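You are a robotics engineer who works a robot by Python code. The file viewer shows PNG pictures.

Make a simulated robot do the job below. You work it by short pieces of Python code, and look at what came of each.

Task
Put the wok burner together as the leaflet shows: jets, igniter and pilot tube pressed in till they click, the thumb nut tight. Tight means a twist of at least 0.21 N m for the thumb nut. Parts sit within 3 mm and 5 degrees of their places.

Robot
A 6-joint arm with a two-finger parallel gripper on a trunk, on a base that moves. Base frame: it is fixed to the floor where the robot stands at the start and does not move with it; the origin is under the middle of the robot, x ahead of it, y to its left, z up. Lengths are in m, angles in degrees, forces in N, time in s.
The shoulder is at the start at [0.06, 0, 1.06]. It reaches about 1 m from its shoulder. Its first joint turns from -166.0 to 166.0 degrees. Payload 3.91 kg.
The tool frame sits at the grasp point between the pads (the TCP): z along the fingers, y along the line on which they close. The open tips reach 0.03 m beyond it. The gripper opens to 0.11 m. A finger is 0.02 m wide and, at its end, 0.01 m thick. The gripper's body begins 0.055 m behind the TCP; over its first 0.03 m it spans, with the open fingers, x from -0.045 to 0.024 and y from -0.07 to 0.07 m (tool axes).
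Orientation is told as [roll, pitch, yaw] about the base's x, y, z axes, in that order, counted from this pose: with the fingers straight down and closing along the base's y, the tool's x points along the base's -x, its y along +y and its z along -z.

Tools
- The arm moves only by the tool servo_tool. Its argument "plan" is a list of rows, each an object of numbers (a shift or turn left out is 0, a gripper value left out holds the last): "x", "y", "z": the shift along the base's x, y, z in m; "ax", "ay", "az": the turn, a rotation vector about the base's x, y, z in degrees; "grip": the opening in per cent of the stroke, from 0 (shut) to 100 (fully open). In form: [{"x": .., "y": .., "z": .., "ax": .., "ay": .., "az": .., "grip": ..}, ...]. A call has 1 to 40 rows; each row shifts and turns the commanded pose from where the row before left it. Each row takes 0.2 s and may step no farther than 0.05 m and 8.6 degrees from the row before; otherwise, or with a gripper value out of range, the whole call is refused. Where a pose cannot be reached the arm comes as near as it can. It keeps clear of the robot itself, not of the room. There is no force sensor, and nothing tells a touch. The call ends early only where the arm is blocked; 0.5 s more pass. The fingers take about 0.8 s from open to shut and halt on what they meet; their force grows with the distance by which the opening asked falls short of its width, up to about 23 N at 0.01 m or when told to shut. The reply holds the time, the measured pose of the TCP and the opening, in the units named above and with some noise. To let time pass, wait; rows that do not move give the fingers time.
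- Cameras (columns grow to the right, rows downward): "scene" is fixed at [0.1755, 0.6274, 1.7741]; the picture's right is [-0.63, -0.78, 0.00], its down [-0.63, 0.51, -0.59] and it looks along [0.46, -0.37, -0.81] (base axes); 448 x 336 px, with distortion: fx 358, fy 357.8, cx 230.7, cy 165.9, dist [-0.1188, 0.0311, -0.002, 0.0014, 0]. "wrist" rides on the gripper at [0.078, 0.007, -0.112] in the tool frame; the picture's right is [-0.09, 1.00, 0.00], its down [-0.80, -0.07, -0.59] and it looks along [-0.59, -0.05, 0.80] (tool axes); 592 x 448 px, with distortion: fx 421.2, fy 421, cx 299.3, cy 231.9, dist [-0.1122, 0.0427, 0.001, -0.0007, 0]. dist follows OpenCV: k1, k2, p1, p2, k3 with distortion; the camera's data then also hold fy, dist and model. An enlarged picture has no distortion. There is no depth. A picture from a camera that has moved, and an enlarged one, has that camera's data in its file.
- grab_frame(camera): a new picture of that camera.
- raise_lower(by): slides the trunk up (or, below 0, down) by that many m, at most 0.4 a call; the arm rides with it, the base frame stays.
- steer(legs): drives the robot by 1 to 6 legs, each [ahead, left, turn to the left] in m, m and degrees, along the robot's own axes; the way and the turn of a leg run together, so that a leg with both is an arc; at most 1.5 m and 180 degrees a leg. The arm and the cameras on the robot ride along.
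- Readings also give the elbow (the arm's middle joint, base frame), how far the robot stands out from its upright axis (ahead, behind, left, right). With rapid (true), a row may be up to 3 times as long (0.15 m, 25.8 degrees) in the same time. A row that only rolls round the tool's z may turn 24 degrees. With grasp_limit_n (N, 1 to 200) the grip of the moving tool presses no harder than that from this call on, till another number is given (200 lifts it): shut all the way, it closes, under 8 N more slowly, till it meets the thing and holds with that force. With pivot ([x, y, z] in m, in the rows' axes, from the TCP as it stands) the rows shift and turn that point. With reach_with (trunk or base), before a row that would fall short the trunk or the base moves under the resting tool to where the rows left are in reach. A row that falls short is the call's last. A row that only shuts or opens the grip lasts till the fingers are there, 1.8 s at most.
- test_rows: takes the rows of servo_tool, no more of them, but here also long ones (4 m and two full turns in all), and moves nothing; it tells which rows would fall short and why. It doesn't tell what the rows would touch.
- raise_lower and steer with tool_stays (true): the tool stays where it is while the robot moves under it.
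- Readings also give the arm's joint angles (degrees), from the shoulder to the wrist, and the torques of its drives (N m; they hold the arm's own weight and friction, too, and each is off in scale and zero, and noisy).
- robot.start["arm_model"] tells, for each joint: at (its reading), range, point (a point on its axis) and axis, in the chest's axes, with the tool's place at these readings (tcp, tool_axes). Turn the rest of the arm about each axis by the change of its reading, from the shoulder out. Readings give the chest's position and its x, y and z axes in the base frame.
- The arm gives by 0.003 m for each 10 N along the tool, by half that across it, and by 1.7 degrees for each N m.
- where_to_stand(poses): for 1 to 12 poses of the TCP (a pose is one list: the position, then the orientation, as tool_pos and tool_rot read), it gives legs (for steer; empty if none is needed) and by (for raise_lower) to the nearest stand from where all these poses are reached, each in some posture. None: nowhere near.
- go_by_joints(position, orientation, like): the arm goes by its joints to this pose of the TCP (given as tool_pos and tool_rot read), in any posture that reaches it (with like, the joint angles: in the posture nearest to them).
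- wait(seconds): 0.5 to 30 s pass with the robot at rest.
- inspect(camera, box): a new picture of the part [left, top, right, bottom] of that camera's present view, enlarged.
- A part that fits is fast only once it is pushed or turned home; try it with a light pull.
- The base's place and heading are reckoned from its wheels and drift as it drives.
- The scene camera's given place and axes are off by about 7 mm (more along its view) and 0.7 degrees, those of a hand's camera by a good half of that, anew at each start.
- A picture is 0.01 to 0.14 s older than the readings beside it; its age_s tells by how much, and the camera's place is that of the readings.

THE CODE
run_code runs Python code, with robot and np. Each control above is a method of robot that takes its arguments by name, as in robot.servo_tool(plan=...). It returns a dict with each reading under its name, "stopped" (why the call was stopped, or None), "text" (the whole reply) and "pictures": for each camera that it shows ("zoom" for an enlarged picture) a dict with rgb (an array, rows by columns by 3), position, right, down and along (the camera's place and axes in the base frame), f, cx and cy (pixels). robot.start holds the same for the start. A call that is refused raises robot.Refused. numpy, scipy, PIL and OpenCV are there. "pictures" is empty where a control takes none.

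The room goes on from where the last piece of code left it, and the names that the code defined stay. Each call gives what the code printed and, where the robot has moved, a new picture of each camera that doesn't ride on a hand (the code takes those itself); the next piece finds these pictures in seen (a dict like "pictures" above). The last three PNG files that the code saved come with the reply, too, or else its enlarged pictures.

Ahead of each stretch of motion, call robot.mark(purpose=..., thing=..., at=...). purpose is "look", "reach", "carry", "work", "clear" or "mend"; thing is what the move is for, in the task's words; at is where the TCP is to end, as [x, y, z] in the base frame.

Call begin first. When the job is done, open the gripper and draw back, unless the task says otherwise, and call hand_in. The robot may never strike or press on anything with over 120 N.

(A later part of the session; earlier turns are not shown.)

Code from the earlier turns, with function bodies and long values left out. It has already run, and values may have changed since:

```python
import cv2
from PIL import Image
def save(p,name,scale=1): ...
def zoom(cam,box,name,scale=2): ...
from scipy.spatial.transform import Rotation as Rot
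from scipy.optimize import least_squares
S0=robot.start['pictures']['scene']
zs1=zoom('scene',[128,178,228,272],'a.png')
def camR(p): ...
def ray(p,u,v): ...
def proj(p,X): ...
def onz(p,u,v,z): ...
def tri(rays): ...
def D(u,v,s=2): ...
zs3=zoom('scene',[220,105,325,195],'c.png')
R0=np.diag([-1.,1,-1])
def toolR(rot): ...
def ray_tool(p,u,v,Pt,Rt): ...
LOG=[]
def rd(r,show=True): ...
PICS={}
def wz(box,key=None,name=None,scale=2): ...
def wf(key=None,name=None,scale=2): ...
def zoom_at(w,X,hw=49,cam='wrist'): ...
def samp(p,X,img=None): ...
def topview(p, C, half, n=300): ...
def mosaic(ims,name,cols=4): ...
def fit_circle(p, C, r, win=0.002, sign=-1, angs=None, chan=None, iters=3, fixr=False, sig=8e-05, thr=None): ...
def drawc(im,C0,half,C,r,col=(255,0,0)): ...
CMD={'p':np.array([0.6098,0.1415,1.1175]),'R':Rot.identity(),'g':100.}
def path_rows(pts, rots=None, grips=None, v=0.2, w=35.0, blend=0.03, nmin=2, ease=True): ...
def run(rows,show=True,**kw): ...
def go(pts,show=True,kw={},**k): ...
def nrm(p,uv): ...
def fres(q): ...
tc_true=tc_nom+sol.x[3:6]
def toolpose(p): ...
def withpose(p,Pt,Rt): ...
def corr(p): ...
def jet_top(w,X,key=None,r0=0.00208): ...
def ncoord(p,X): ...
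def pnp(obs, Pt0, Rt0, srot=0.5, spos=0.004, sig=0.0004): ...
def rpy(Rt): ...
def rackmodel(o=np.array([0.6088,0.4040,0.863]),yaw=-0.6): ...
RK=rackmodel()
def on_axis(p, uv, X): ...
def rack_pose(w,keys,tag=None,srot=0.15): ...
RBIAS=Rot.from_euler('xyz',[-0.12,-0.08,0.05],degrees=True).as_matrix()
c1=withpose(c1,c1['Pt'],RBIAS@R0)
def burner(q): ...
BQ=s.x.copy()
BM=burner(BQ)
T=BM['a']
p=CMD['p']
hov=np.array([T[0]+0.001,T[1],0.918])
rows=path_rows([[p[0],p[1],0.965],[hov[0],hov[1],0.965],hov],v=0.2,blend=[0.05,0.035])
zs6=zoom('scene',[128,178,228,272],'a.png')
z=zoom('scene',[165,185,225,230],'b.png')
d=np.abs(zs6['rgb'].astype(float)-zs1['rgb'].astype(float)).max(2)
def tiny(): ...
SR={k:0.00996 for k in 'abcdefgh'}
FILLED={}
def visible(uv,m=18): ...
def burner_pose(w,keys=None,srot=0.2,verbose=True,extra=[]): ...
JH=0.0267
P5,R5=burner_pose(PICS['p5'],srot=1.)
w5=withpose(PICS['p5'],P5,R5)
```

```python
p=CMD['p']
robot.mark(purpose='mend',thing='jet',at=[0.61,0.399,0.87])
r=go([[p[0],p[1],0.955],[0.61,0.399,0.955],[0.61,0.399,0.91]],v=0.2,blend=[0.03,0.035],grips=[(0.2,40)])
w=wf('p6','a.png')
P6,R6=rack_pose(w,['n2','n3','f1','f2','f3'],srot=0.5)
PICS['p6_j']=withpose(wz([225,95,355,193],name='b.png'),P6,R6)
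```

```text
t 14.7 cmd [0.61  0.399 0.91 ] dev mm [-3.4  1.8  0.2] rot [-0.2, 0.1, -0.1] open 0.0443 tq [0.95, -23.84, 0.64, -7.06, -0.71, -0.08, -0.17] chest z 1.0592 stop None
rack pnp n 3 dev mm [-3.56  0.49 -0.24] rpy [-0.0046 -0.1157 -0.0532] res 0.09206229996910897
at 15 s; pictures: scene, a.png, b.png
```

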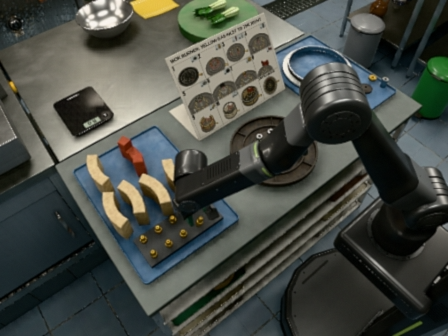

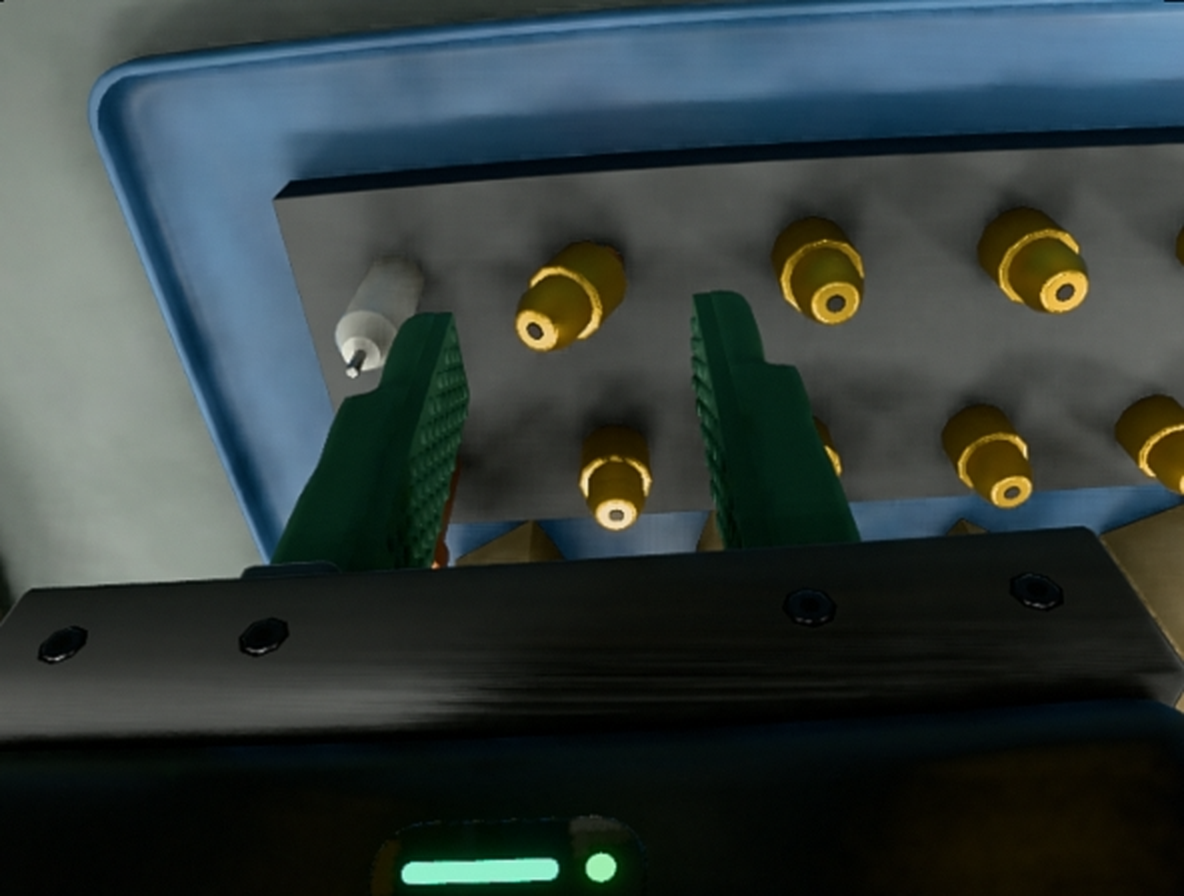

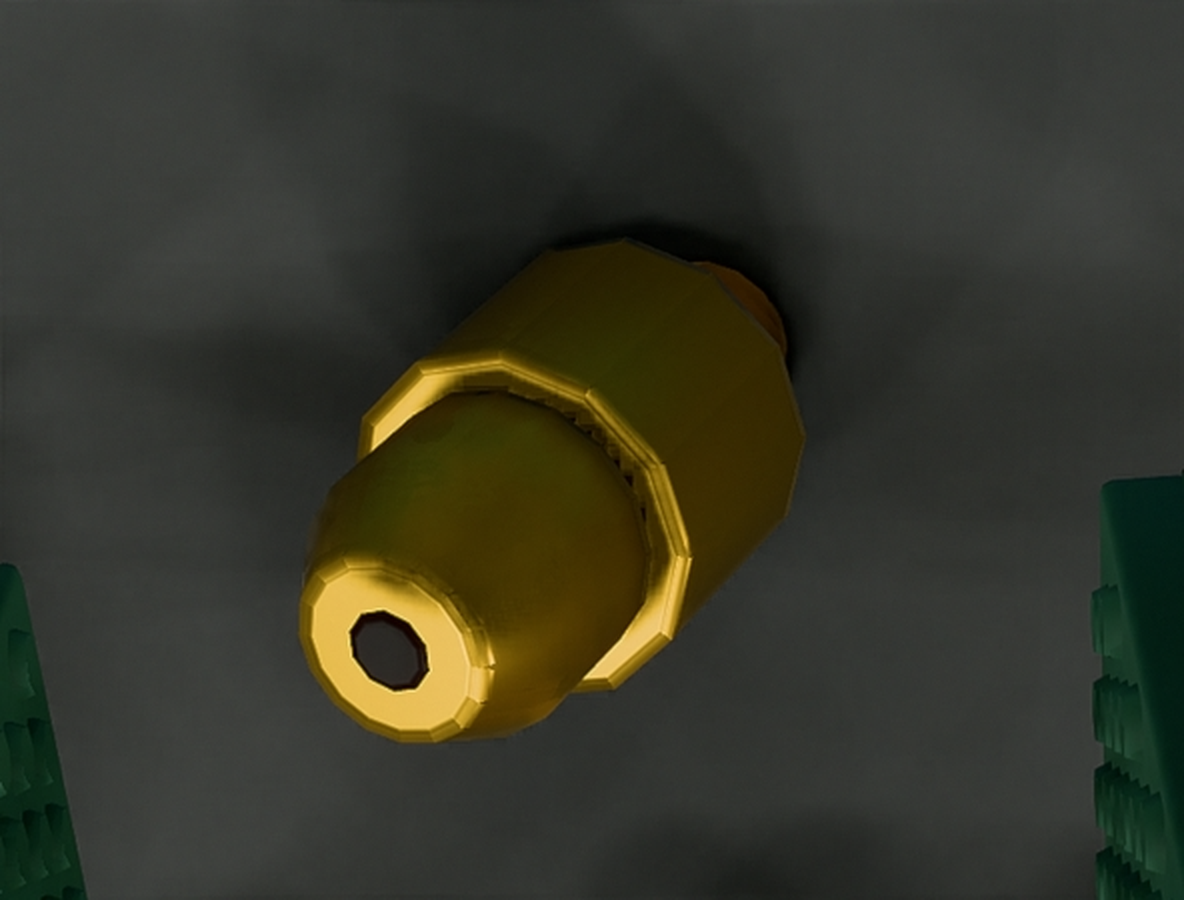

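```python
zsj=z
sobs=[]
for k,uv in {'n1':(590,300),'n2':(488,370),'n3':(383,442),'n4':(274,517),'f1':(512,208),'f2':(413,275),'f3':(310,344),'f4':(202,415)}.items():
    X=onz(zs1,*D(*uv),0.863); C,r_,e,n=fit_circle(zs1,X,0.0021,0.0012,sign=1,sig=0.0003); sobs.append((RK[k],ncoord(zs1,C)))
for k,uv in {'a':(380,378),'b':(482,400),'c':(569,359),'d':(587,283),'e':(529,216),'f':(432,196),'g':(349,233),'h':(325,307)}.items():
    X=onz(zs3,*D(*uv),0.86); C,r_,e,n=fit_circle(zs3,X,0.010,0.002,sig=0.0003); sobs.append((BM[k],ncoord(zs3,C)))
sobs.append((np.array([0.679,0.0387,0.931]),nrm(zs3,(473,190))))
Rs0=camR(S0); U_,_,V_=np.linalg.svd(Rs0); Rs0=U_@V_
def f(q):
    R=Rot.from_rotvec(q[3:]).as_matrix()@Rs0; o=S0['position']+q[:3]; out=[]
    for X,n in sobs: c=R@(X-o); out+=list((c[:2]/c[2]-n)/0.0005)
    return np.r_[out,q[:3]/0.012,q[3:]/np.radians(0.8)]
s=least_squares(f,np.zeros(6),x_scale=1e-3); print(s.x[:3]*1e3,np.degrees(s.x[3:]),s.fun)
SC_R=Rot.from_rotvec(s.x[3:]).as_matrix()@Rs0; SC_o=S0['position']+s.x[:3]
def scorr(p):
    q=dict(p); q['position']=SC_o; q['right'],q['down'],q['along']=SC_R; return q
a=scorr(zsj); b=PICS['p6_j']
top,e=tri([ray(a,*D(539,483)),ray(b,*D(390,650))]); print('top',top,e)
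print('check n1 before',tri([ray(a,*D(486,533)),(RK['n1'],np.array([0,0,1.]))]))
# fit axis with shoulder / bottom vertices
sh=[(360,422),(419,362),(499,352),(592,391),(665,465),(692,559),(671,638),(613,687)]
bt=[(545,252),(625,238),(706,267),(779,346),(805,436),(788,513)]
def circ_res(C,ax,p,uv,r):
    o,d=ray(p,*D(*uv)); X=o+d*((C-o)@ax)/(d@ax); return np.linalg.norm(X-C)-r
def f(q):
    ax=np.array([q[3],q[4],1]); ax/=np.linalg.norm(ax); T=q[:3]
    out=[circ_res(T-ax*0.013,ax,b,uv,0.0095) for uv in sh]+[circ_res(T-ax*0.0267,ax,b,uv,0.0095) for uv in bt]
    o,d=ray(b,*D(390,650)); out+=list(np.cross(T-o,d)*2)
    o,d=ray(a,*D(539,483)); out+=list(np.cross(T-o,d)*0.3)
    return np.array(out)*1e3
s=least_squares(f,np.r_[top,0,-0.3],x_scale=[1e-3]*3+[.1,.1]); ax=np.r_[s.x[3:],1]; ax/=np.linalg.norm(ax)
print(s.x,np.degrees(np.arctan(s.x[3:])),s.fun); print('body bottom centre',s.x[:3]-ax*0.0267,'at rack level',s.x[:3]-ax*(s.x[2]-0.8363)/ax[2]); tiny()
```

```text
[ 7.5994  2.3051 -0.578 ] [ 0.0389 -0.1926 -0.1618] [-0.1464  0.3278 -0.1882  0.1734  0.2013 -0.0261 -0.0896 -0.4308  0.0332  0.4478  0.02    0.3557  0.0941  0.0336  0.034  -0.3938 -0.0853 -0.2159 -0.0335
 -0.3062  0.0059 -0.0093 -0.0524  0.1921 -0.1781  0.1485  0.3687  0.4536 -0.0049 -0.0286 -0.0358 -0.1683  0.044  -0.5342  0.6333  0.1921 -0.0482  0.0486
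 -0.2408 -0.2023]
top [0.6094 0.39   0.866 ] [np.float64(4.4200943305620726e-05), np.float64(4.420094330550247e-05)]
check n1 before (array([0.6087, 0.4038, 0.8629]), [np.float64(0.00019655109237034867), np.float64(0.00019655109237047918)])
[ 0.6103  0.3899  0.8642  0.0234 -0.4858] [  1.3396 -25.9087] [ 0.0709 -0.0883 -0.1365 -0.0921  0.2431  0.1103 -0.0951 -0.1034 -0.0836 -0.0444  0.0654  0.0312 -0.0356 -0.0475 -0.0635  0.0094 -0.0336 -0.0824 -0.0045
 -0.0375]
body bottom centre [0.6097 0.4015 0.8402] at rack level [0.6096 0.4034 0.8363]
at 15 s; pictures: t.png
```

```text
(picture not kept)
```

```python
for L in LOG: print(L['clock'],L.get('cmd'),L['tool_pos'],L['chest position'],L['robot x, y, heading'],L['joint angles'],L['trunk travel left (down, up)'])
print(LOG[-2]['text'])
tiny()
```

```text
1.7 None [0.6098, 0.1423, 1.1175] [0.16, 0.0018, 1.0594] [0.1551, -0.0023, 0.0] [-29.0, 17.8, 0.0, 90.7, 0.0, 71.5, 29.0] [-0.475, 0.065]
4.9 [0.61  0.402 0.985] [0.6092, 0.4032, 0.9851] [0.1615, 0.0015, 1.0604] [0.1552, -0.0023, 0.0] [-52.5, 43.7, 0.0, 74.4, 0.0, 62.1, 52.5] [-0.475, 0.065]
6.4 [0.609 0.403 0.903] [0.6085, 0.4046, 0.9025] [0.1617, 0.0017, 1.0604] [0.1552, -0.0023, 0.0] [-52.7, 50.9, 0.0, 77.0, 0.0, 52.3, 52.7] [-0.475, 0.065]
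8.4 [0.61   0.4035 0.8697] [0.6089, 0.4047, 0.8689] [0.1617, 0.0017, 1.0604] [0.1552, -0.0023, 0.0] [-52.6, 54.2, 0.0, 77.4, 0.0, 48.5, 52.6] [-0.475, 0.065]
11.8 [0.6671 0.0973 0.918 ] [0.6657, 0.0985, 0.9189] [0.1596, 0.001, 1.0603] [0.1552, -0.0023, 0.0] [-20.5, 40.3, 0.0, 96.3, -0.1, 43.5, 20.6] [-0.475, 0.065]
14.7 [0.61  0.399 0.91 ] [0.6066, 0.4008, 0.9102] [0.1604, 0.0019, 1.0592] [0.1552, -0.0023, 0.0] [-52.5, 49.9, 0.0, 77.7, 0.0, 52.5, 52.6] [-0.475, 0.065]
clock: 11.8
tool_pos: [0.6657, 0.0985, 0.9189]
tool_rot: [-0.2, 0.1, 0.0]
opening: 0.0001
joint angles: [-20.5, 40.3, 0.0, 96.3, -0.1, 43.5, 20.6]
joint torques: [0.73, -20.2, 0.74, -5.99, -0.71, -0.02, -0.08]
elbow: [0.444, 0.0832, 1.4212]
joints allow a turn about the tool's z of: [150.0, -190.0]
trunk travel left (down, up): [-0.475, 0.065]
robot x, y, heading: [0.1552, -0.0023, 0.0]
stands out: [0.553, 0.28, 0.28, 0.28]
chest position: [0.1596, 0.001, 1.0603]
chest axes: [[1.0, 0.0007, -0.0011], [-0.0007, 1.0, -0.0005], [0.0011, 0.0005, 1.0]]
at 15 s; pictures: t.png
```

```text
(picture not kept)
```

```python
def anchor(Pt): CMD['p']=np.array(Pt,float).copy()
anchor(P6)
tgt=np.array([0.6092,0.4037,0.8688])
robot.mark(purpose='mend',thing='jet',at=[float(x) for x in tgt])
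rows=path_rows([[tgt[0],tgt[1],0.895],tgt],v=0.06,blend=0.008,grips=[(0,42)])
rows+=[{'grip':g} for g in (38,34,30,26,23,20)]
r=run(rows)
w=wf('p7','a.png')
P7,R7=rack_pose(w,['n2','n3'],srot=0.1)
PICS['p7_j']=withpose(wz([225,130,355,228],name='b.png'),P7,R7)
```

```text
t 18.8 cmd [0.6092 0.4037 0.8688] dev mm [1.6 2.3 0.4] rot [-0.2, 0.3, -0.1] open 0.0223 tq [0.49, -25.15, 0.72, -7.04, -0.79, 0.0, -0.08] chest z 1.0592 stop None
rack pnp n 1 dev mm [0.39 1.21 1.37] rpy [-0.1266 -0.0791  0.056 ] res 0.020814119447792878
at 19 s; pictures: scene, a.png, b.png
```

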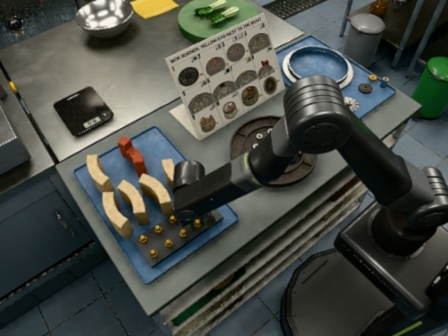

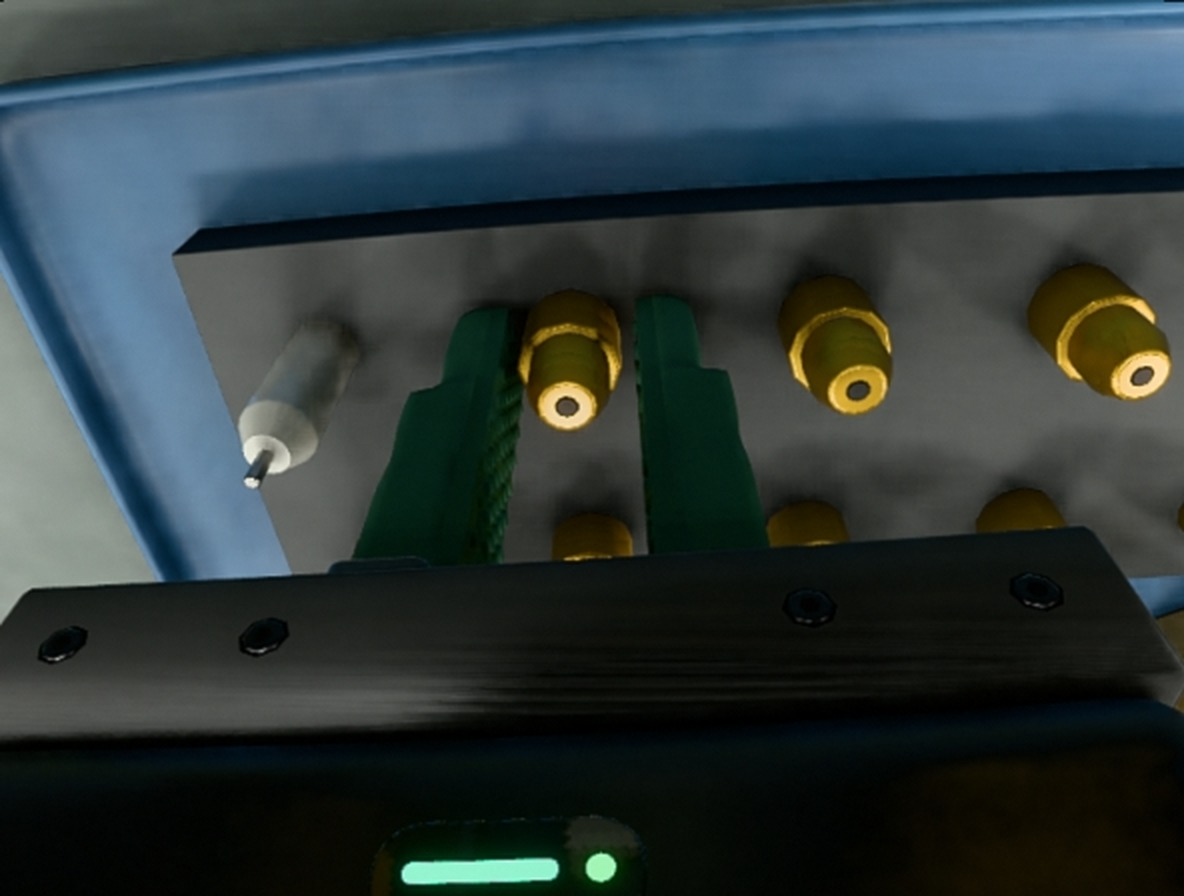

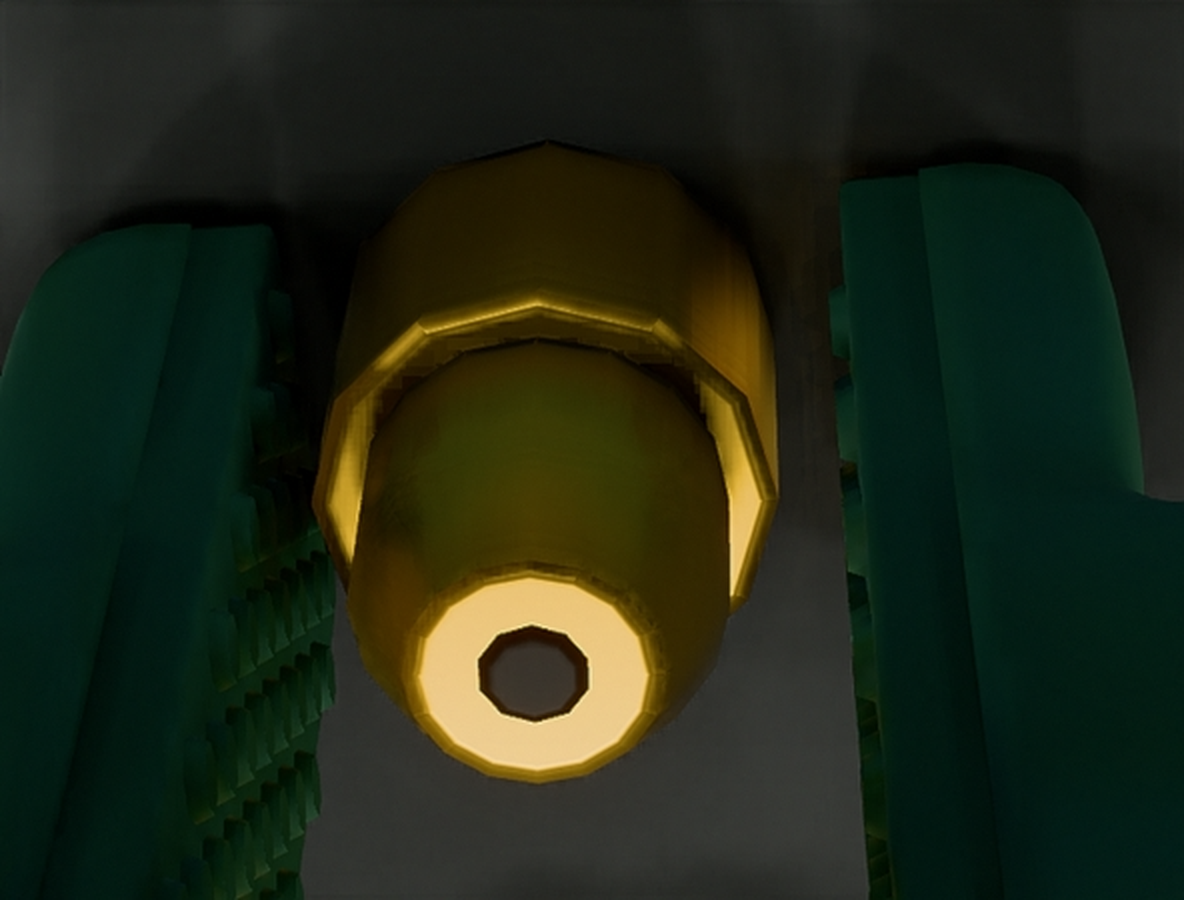

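```python
def rack_pose(w,keys,srot=0.15,verbose=True):
    wc=corr(w); obs=[]; used=[]
    for k in keys:
        uv=proj(wc,RK[k])[0]
        if not(8<uv[0]<584 and 8<uv[1]<283-uv[0]*0.05): continue
        z=corr(zoom_at(wc,RK[k]))
        # find the dark dot first
        tv=topview(z,RK[k],0.006,121).astype(float).max(2); a=np.hypot(*np.meshgrid(np.arange(-42,43),np.arange(-42,43)))
        K=np.where(a<18,-1/(a<18).sum(),np.where((a>25)&(a<42),1/((a>25)&(a<42)).sum(),0))
        sc=cv2.filter2D(tv,-1,K)[25:-25,25:-25]; i,j=np.unravel_index(sc.argmax(),sc.shape)
        X=RK[k]+np.array([35-i,35-j,0])*1e-4
        try: C,r_,e,n=fit_circle(z,X,0.0021,0.0008,sign=1,iters=3)
        except Exception: continue
        if n>70 and abs(r_-0.0021)<0.0002: obs.append((RK[k],ncoord(z,C))); used.append(k)
    Rt0=CMD['R'].as_matrix()@RBIAS@R0
    Pt,Rt,res=pnp(obs,wc['Pt'],Rt0,srot=srot,spos=0.001)
    if verbose: print('rack pnp',used,'at',Pt,'dev mm',np.round((Pt-CMD['p'])*1e3,2),'rpy',rpy(Rt),'res',np.round(res*1e3,2))
    return Pt,Rt
P7,R7=rack_pose(PICS['p7'],['n2','n3'],srot=0.1)
z=withpose(PICS['p7_j'],P7,R7); C,r_,e,n=fit_circle(z,RK['n1'],0.0021,0.0015,sign=1); print(C,r_,n)
anchor(P7)
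tgt=np.array([C[0],C[1],0.8683])
robot.mark(purpose='reach',thing='jet',at=[float(x) for x in tgt])
r=run(path_rows([tgt],v=0.03)+[{'grip':0}])
w=wf('p8','a.png')
P8,R8=rack_pose(w,['n2','n3'],srot=0.1)
PICS['p8_j']=z=withpose(wz([225,130,355,228],name='b.png'),P8,R8)
C,r_,e,n=fit_circle(z,RK['n1'],0.0021,0.0015,sign=1); print(C,r_,n,R8.T@(C-P8))
```

```text
rack pnp ['n2', 'n3'] at [0.6103 0.4053 0.869 ] dev mm [1.14 1.58 0.16] rpy [-0.1157 -0.0801  0.0159] res [ 0.01 -0.11 -0.03  0.09]
[0.6088 0.4043 0.863 ] 0.0020876699685587123 90
t 20.1 cmd [0.6088 0.4043 0.8683] dev mm [ 0.  -0.9 -0.7] rot [0.0, 0.1, 0.0] open 0.0177 tq [0.59, -24.9, 0.69, -6.52, -0.67, 0.0, -0.11] chest z 1.0592 stop None
rack pnp ['n2', 'n3'] at [0.6085 0.403  0.8684] dev mm [-0.27 -1.35  0.08] rpy [-0.0688 -0.0799 -0.0837] res [-0.01 -0.38  0.    0.33]
[0.6088 0.4029 0.863 ] 0.0021032950291421174 90 [-0.0003 -0.0001  0.0054]
at 20 s; pictures: scene, a.png, b.png
```

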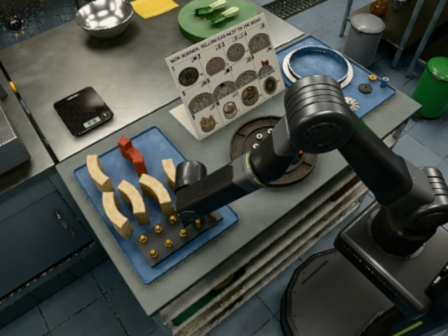

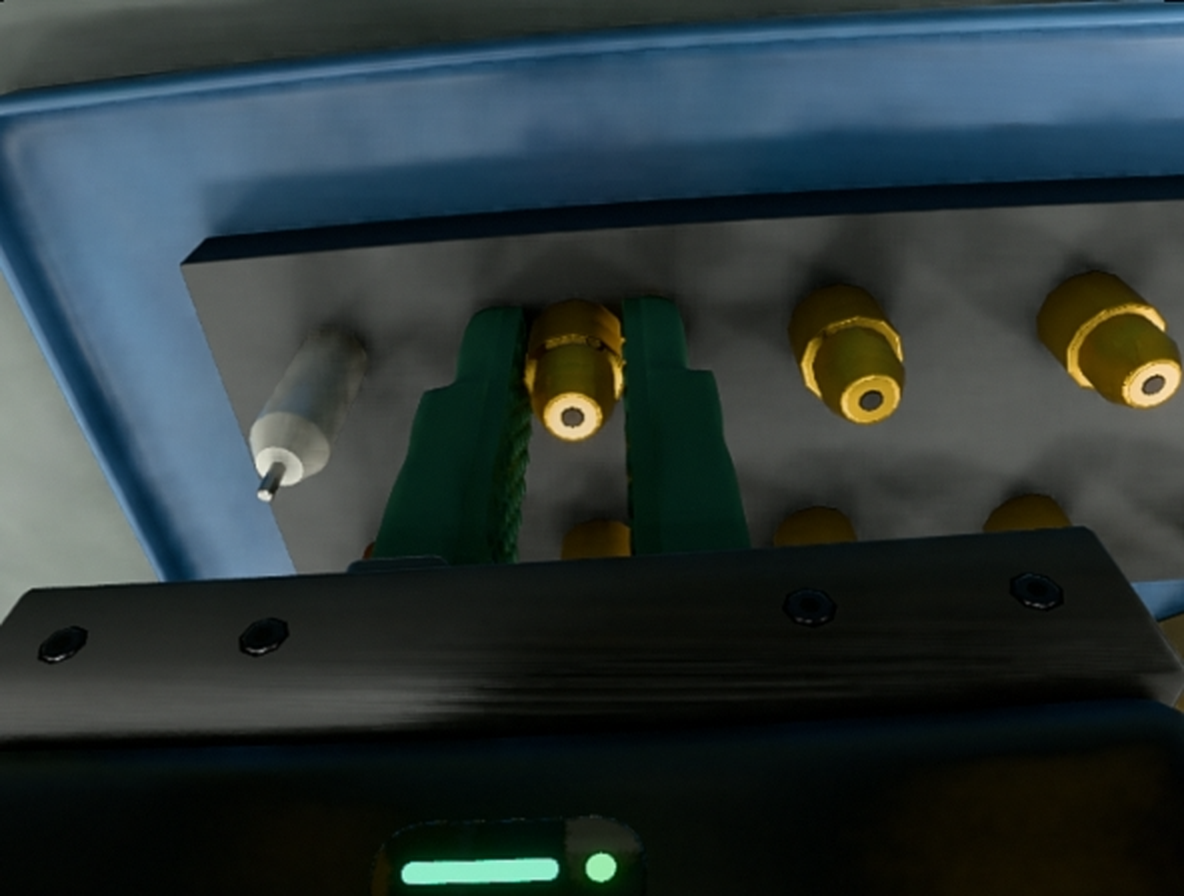

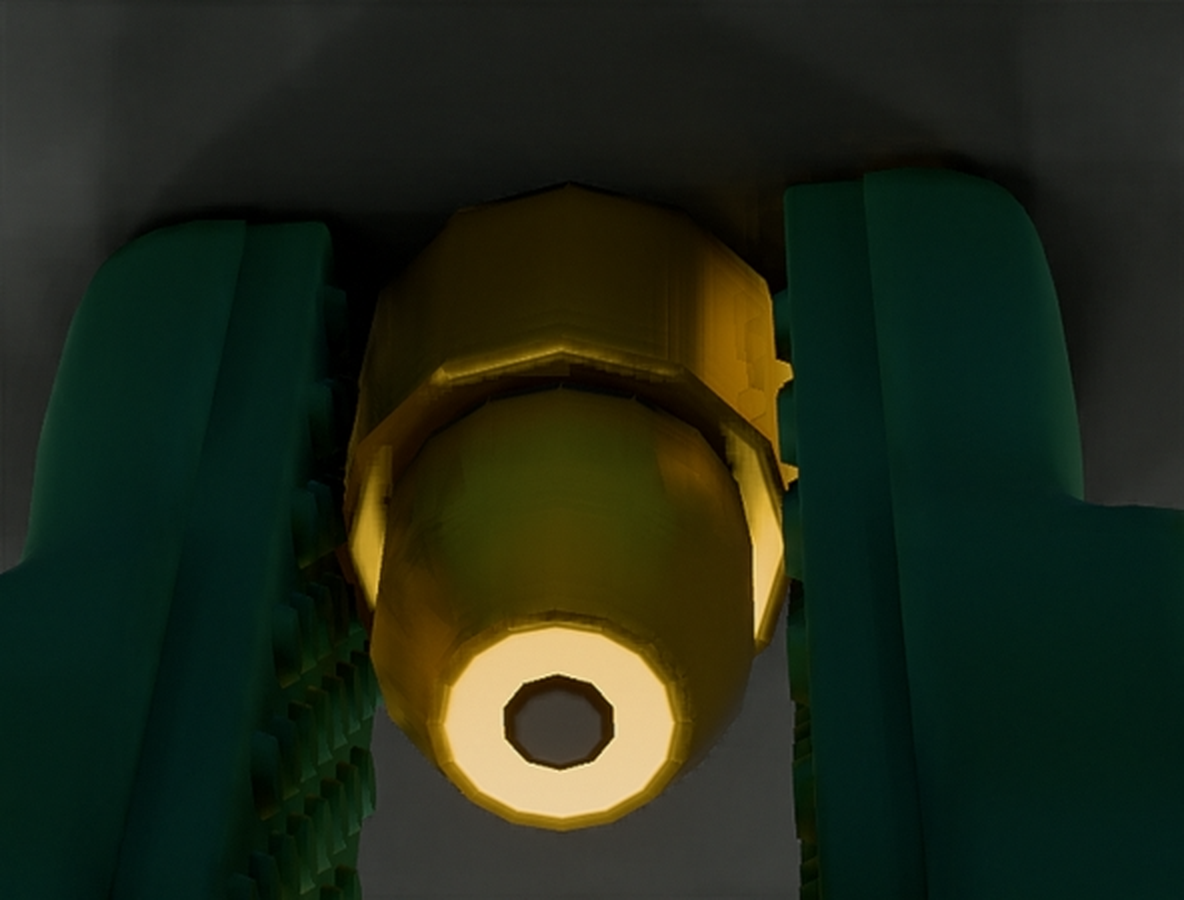

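```python
anchor(P8)
robot.mark(purpose='carry',thing='jet',at=[float(BM['a'][0]),float(BM['a'][1]),0.892])
r=go([CMD['p']+[0,0.0008,0.02]],v=0.025)
w=wf('p9','a.png')
P9,R9=rack_pose(w,['n2','n3','f2','f3'],srot=0.1)
PICS['p9_j']=z=withpose(wz([225,130,355,228],name='b.png'),P9,R9)
X=P9+R9@np.array([-0.0003,-0.0001,0.0054]); C,r_,e,n=fit_circle(z,X,0.0021,0.0015,sign=1); print(C,r_,n,R9.T@(C-P9))
```

```text
t 21.7 cmd [0.6085 0.4038 0.8884] dev mm [ 0.8  1.6 -0.3] rot [0.1, 0.1, 0.0] open 0.0177 tq [0.79, -25.79, 0.66, -7.44, -0.74, 0.04, -0.13] chest z 1.0592 stop None
rack pnp ['n2', 'n3'] at [0.6082 0.4041 0.8882] dev mm [-0.33  0.33 -0.17] rpy [-0.0913 -0.0824 -0.0893] res [ 0.   -0.29 -0.02  0.3 ]
[0.6085 0.404  0.8828] 0.0021000733144789447 90 [-0.0003 -0.0001  0.0054]
at 22 s; pictures: scene, a.png, b.png
```

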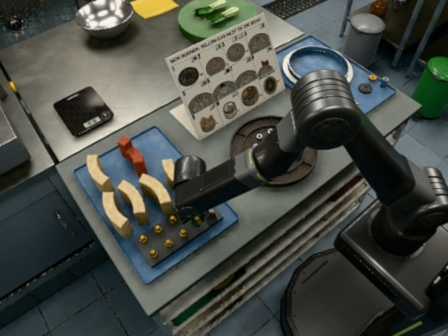

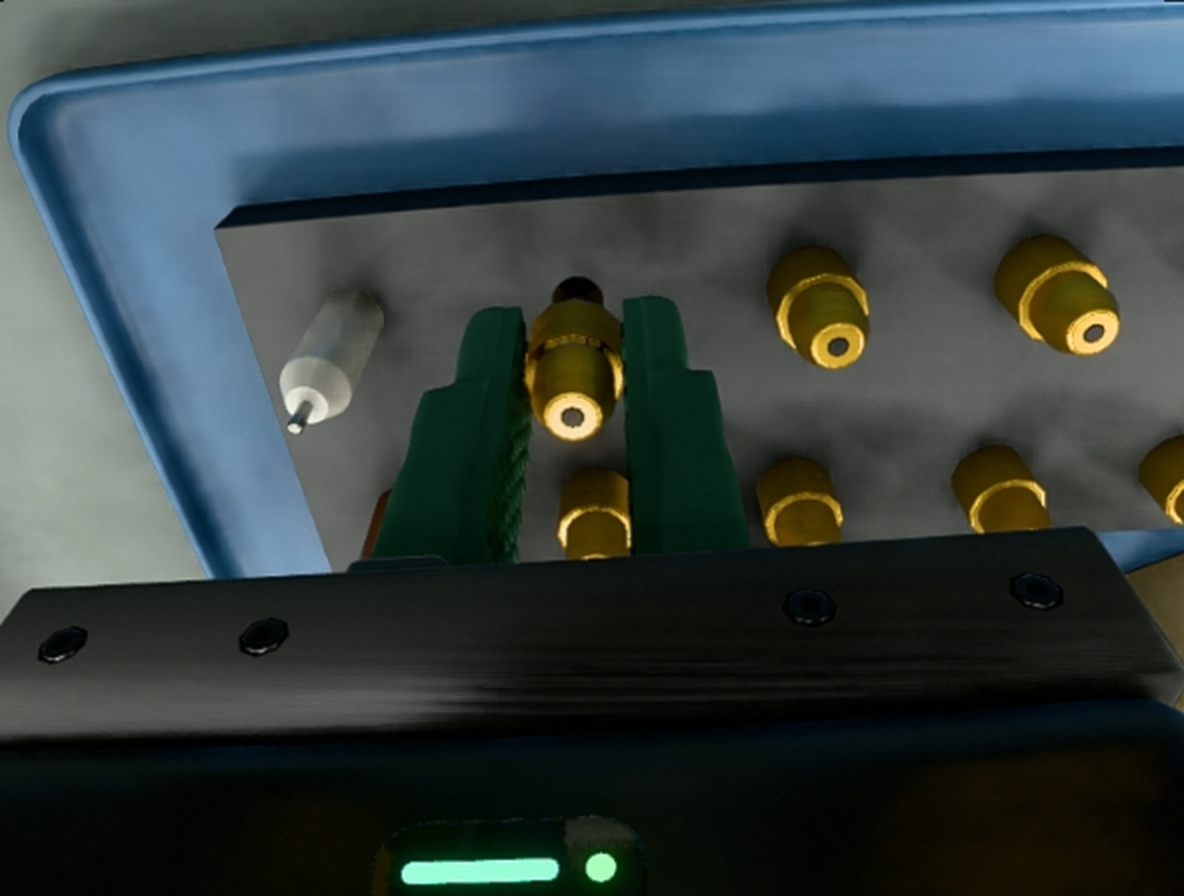

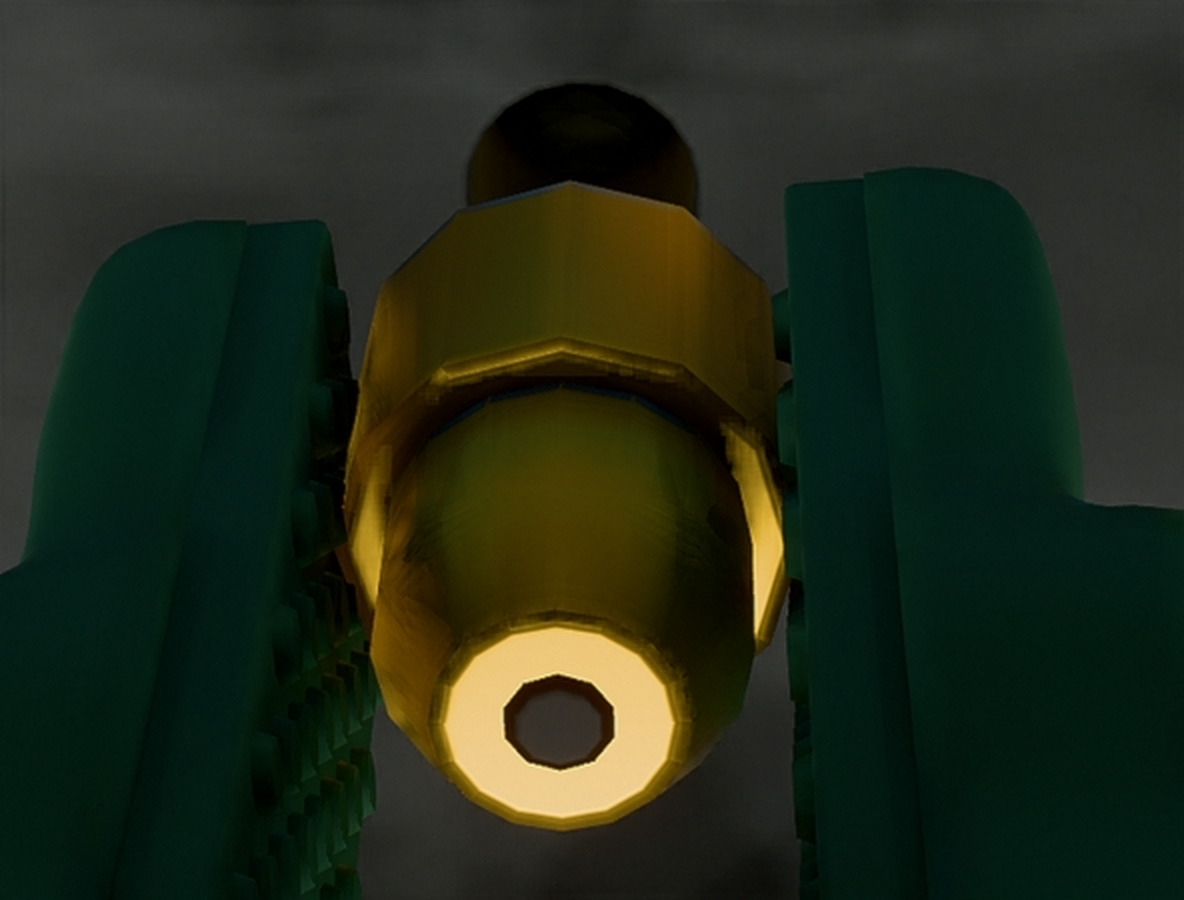

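```python
anchor(P9); JT=np.array([-0.0003,-0.0001,0.0054])
T=BM['a']; p=CMD['p']
hov=np.array([T[0],T[1],0.911])
r=go([[p[0],p[1],0.96],[hov[0],hov[1],0.96],hov],v=0.17,blend=[0.035,0.03])
w=wf('p10','a.png')
P10,R10=burner_pose(w,srot=0.5)
PICS['p10_j']=z=withpose(wz([225,130,355,228],name='b.png'),P10,R10)
X=P10+R10@JT; C,r_,e,n=fit_circle(z,X,0.0021,0.0015,sign=1); print(C,r_,n,R10.T@(C-P10))
```

```text
t 25.1 cmd [0.6661 0.0973 0.911 ] dev mm [ 2.4 -0.5  1.5] rot [0.1, 0.1, 0.0] open 0.0177 tq [1.06, -20.58, 0.68, -5.61, -0.66, -0.08, -0.15] chest z 1.061 stop None
burner pnp ['b', 'c', 'd', 'e'] dev mm [ 0.48 -1.81  0.52] rpy [ 0.2408 -0.2174  0.0154] res [-0.06  0.07  0.01 -0.06  0.01 -0.07  0.04  0.07]
[0.6669 0.0954 0.9061] 0.0021025648598525255 90 [-0.0004 -0.0001  0.0054]
at 25 s; pictures: scene, a.png, b.png
```

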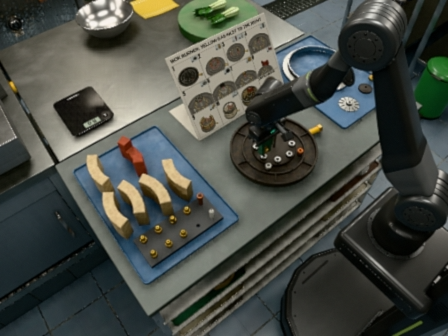

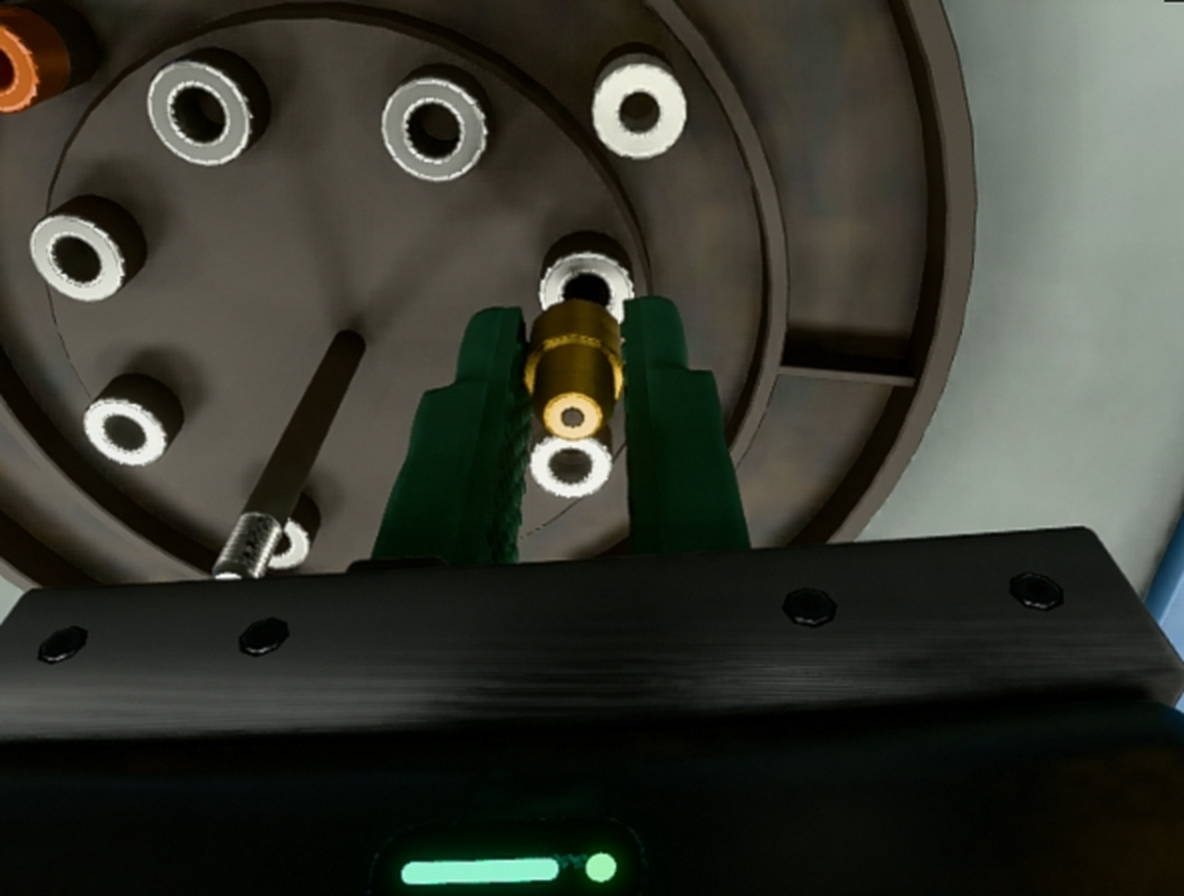

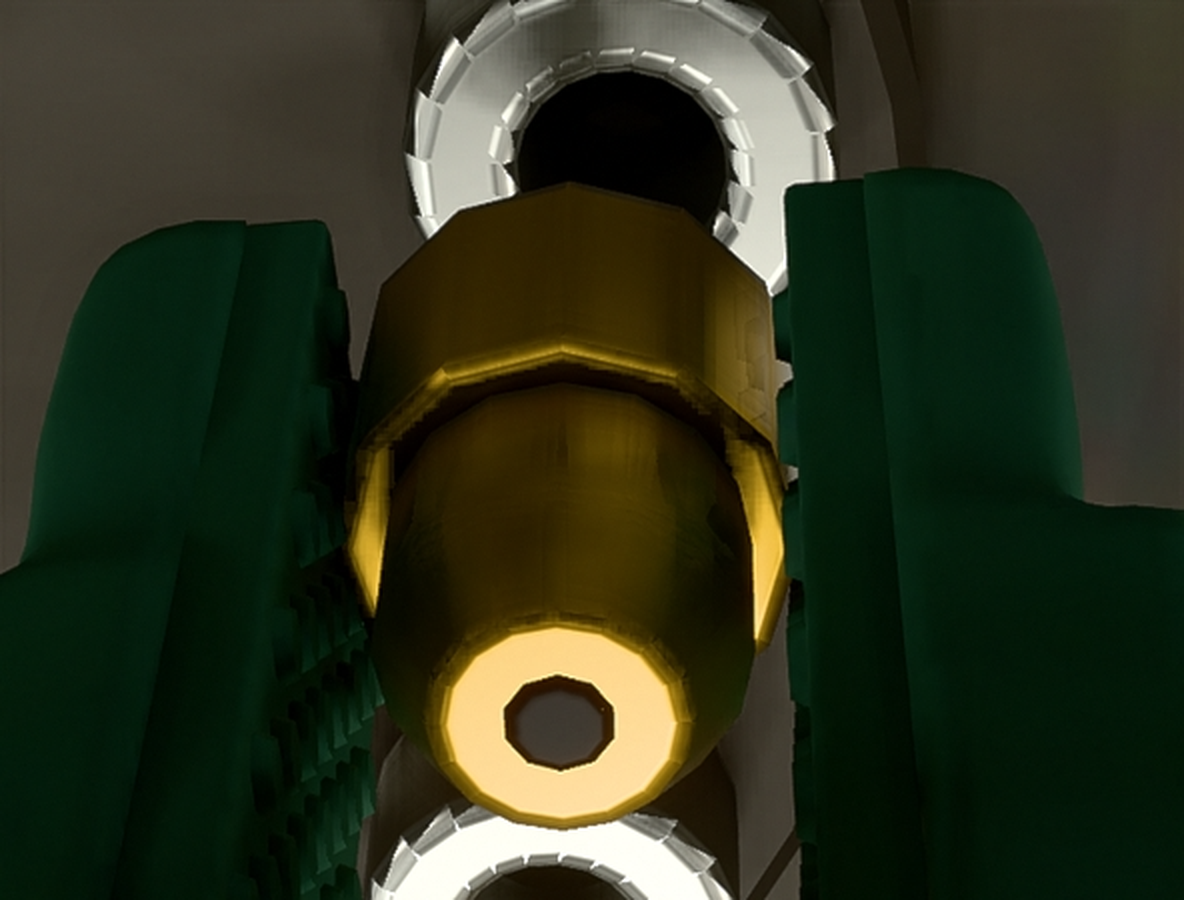

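```python
def jet_in_hand(P,R,JT0,name=None):
    z=withpose(wz([238,150,336,224],name=name),P,R)
    X=P+R@JT0
    tv=topview(z,X,0.008,161).astype(float).max(2); a=np.hypot(*np.meshgrid(np.arange(-42,43),np.arange(-42,43)))
    K=np.where(a<18,-1/(a<18).sum(),np.where((a>25)&(a<42),1/((a>25)&(a<42)).sum(),0))
    sc=cv2.filter2D(tv,-1,K)[30:-30,30:-30]; i,j=np.unravel_index(sc.argmax(),sc.shape)
    C,r_,e,n=fit_circle(z,X+np.array([50-i,50-j,0])*1e-4,0.0021,0.0008,sign=1)
    t=R.T@(C-P); d=t-tc_true
    tz=tc_true+d*(JT0[0]-tc_true[0])/d[0]
    return t,tz,r_,n
anchor(P10); JT=np.array([-0.0004,-0.0001,0.0054])
pin=P10+R10@(JT+[0,0,0.033]); d=T-pin
r=go([CMD['p']+[d[0],d[1],0.9035-P10[2]]],v=0.03)
w=wf('p11','a.png',1)
P,R=burner_pose(w,srot=0.5); t,tz,r_,n=jet_in_hand(P,R,JT,'b.png'); print(t*1e3,tz*1e3,r_,n)
print('pin offset mm',(P+R@(t+[0,0,0.033])-T)*1e3,'body bottom above seat',(P+R@(t+[0,0,JH]))[2]-T[2])
```

```text
t 26.3 cmd [0.6655 0.0972 0.9035] dev mm [1.2 1.7 0.5] rot [0.1, 0.1, 0.0] open 0.0177 tq [0.33, -21.16, 0.7, -5.43, -0.76, 0.0, -0.06] chest z 1.061 stop None
burner pnp ['b', 'c', 'd', 'e', 'ign'] dev mm [0.16 0.47 0.65] rpy [ 0.3774 -0.3177 -0.0079] res [-0.23 -0.18  0.11 -0.05 -0.02  0.03  0.04  0.04  0.08  0.16]
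[-0.3583 -0.1249  5.3996] [-0.4    -0.1309  5.4639] 0.0021103094233736923 90
pin offset mm [0.183  0.5383 5.734 ] body bottom above seat 0.012033767496184788
at 26 s; pictures: scene, a.png, b.png
```

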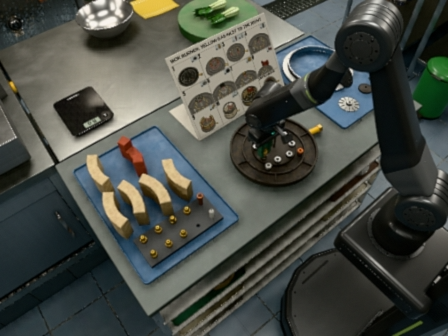

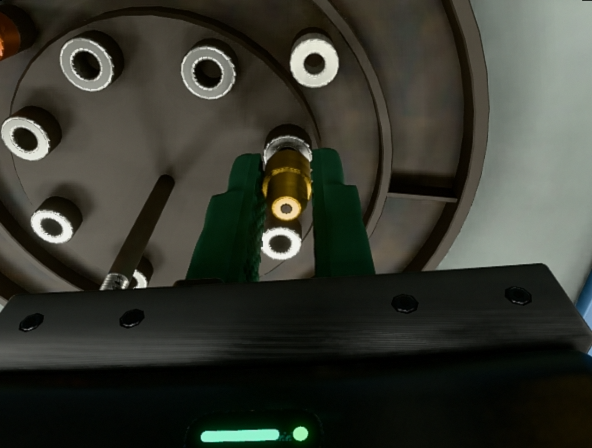

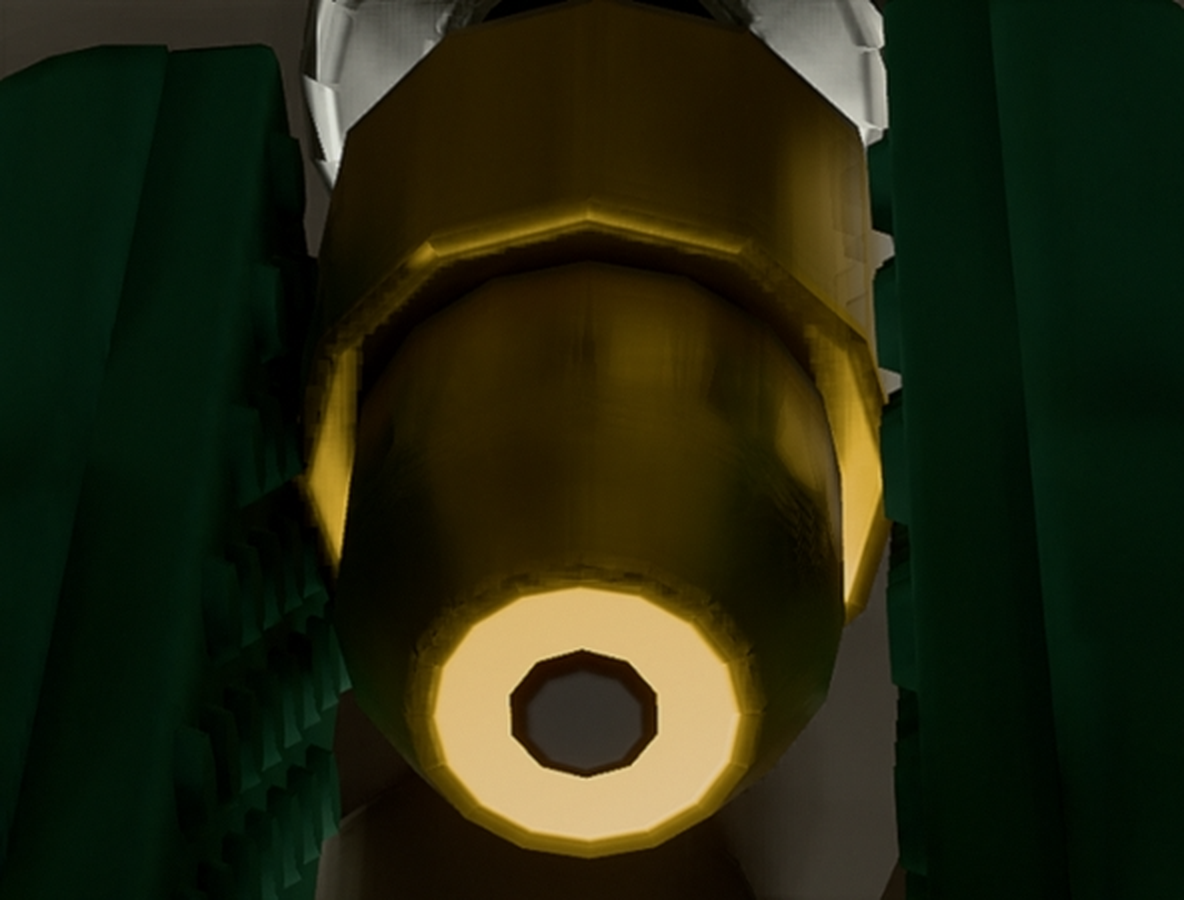

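```python
anchor(P)
def look_ins(k,JT,name='b.png',keys=None):
    w=wf(None,None); P,R=burner_pose(w,keys=keys or [x for x in 'abcdefgh' if x!=k],srot=0.4); t,tz,r_,n=jet_in_hand(P,R,JT,name)
    print('jet in hand',np.round(t*1e3,2),'if slid',np.round(tz*1e3,2),'r',round(r_*1e3,3),n)
    print('top offset mm',np.round((P+R@t-BM[k]-[0,0,JH])*1e3,2),'if slid',np.round((P+R@tz-BM[k]-[0,0,JH])*1e3,2))
    return P,R,t,tz
robot.mark(purpose='work',thing='jet',at=[float(T[0]),float(T[1]),0.891])
r=go([CMD['p']+[-0.0001,-0.0004,-0.012]],v=0.02)
P,R,t,tz=look_ins('a',JT); w=wf(None,'a.png',1)
```

```text
t 27.6 cmd [0.6656 0.0973 0.8922] dev mm [-0.1  1.7  0.6] rot [0.1, 0.0, 0.0] open 0.0177 tq [0.29, -19.8, 0.69, -4.92, -0.64, 0.21, -0.03] chest z 1.0611 stop None
burner pnp ['b', 'c', 'e'] dev mm [0.18 0.23 0.71] rpy [ 0.1535 -0.2757  0.0131] res [-0.09  0.11  0.05 -0.15  0.04  0.05]
jet in hand [-0.36 -0.13  5.4 ] if slid [-0.4  -0.13  5.46] r 2.11 90
top offset mm [0.08 0.13 0.74] if slid [0.12 0.13 0.68]
at 28 s; pictures: scene, b.png, a.png
```

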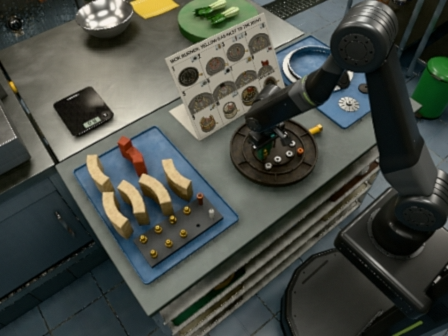

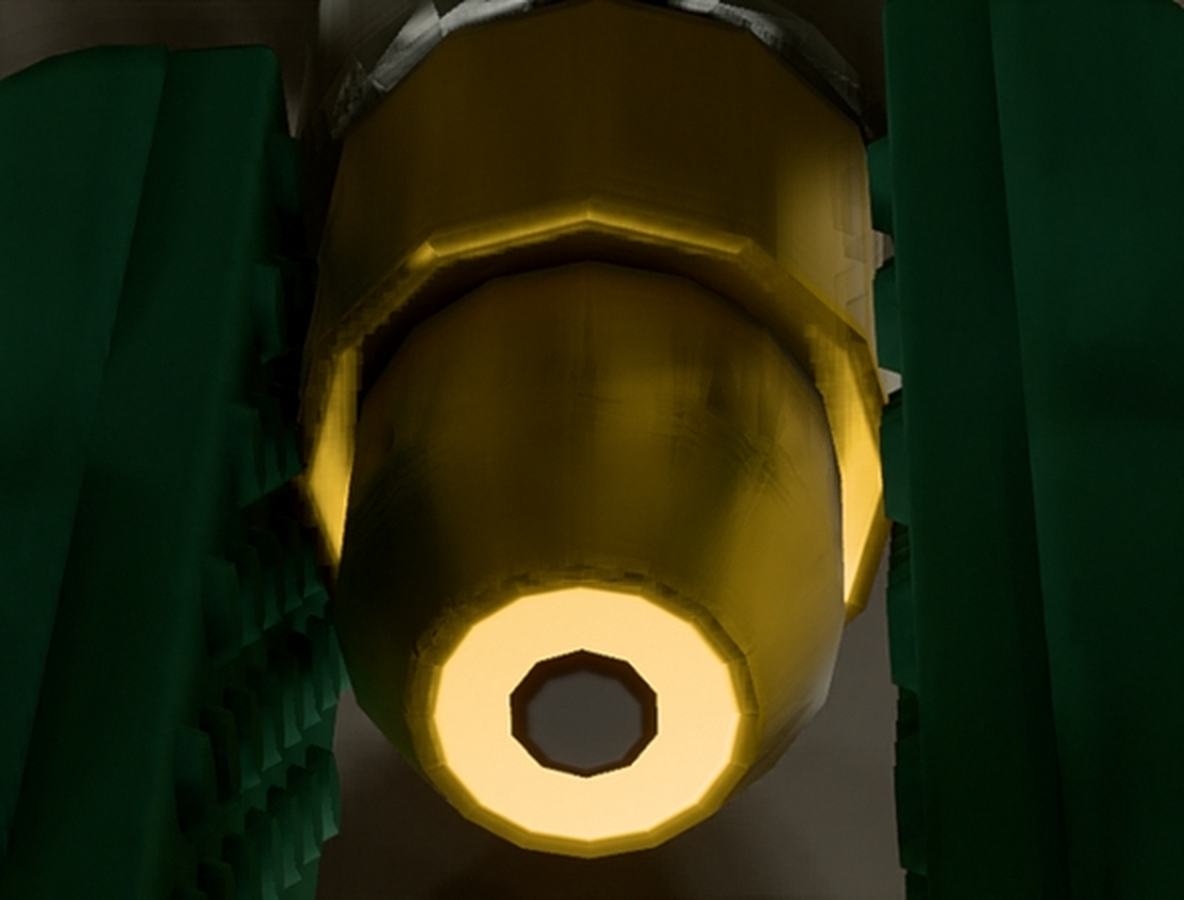

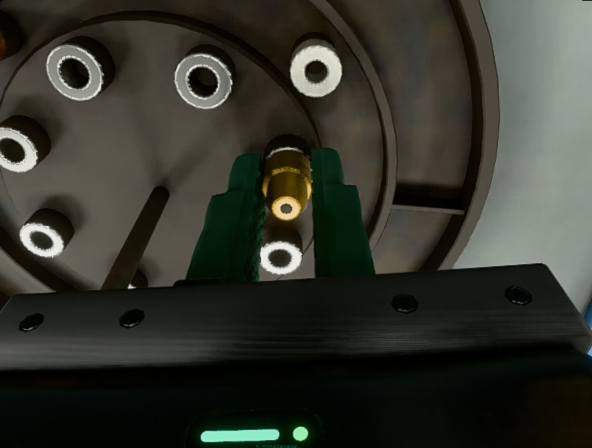

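```python
r=go([CMD['p']+[0,0,-0.006]],v=0.015)
P,R,t,tz=look_ins('a',JT); PICS['pressA']=wz([238,120,336,194],name='a.png')
```

```text
t 28.5 cmd [0.6656 0.0973 0.8862] dev mm [0.3 1.5 5.2] rot [0.0, -0.2, 0.0] open 0.0177 tq [-0.06, -12.27, 0.7, -1.28, 0.04, -0.21, -0.11] chest z 1.0604 stop None
burner pnp ['b', 'c', 'e'] dev mm [0.41 0.09 5.89] rpy [ 0.11   -0.3463  0.051 ] res [-0.09  0.1   0.06 -0.15  0.04  0.06]
jet in hand [-0.48 -0.08  5.4 ] if slid [-0.4  -0.07  5.28] r 2.111 90
top offset mm [ 0.43  0.03 -0.08] if slid [0.35 0.04 0.05]
at 29 s; pictures: scene, b.png, a.png
```

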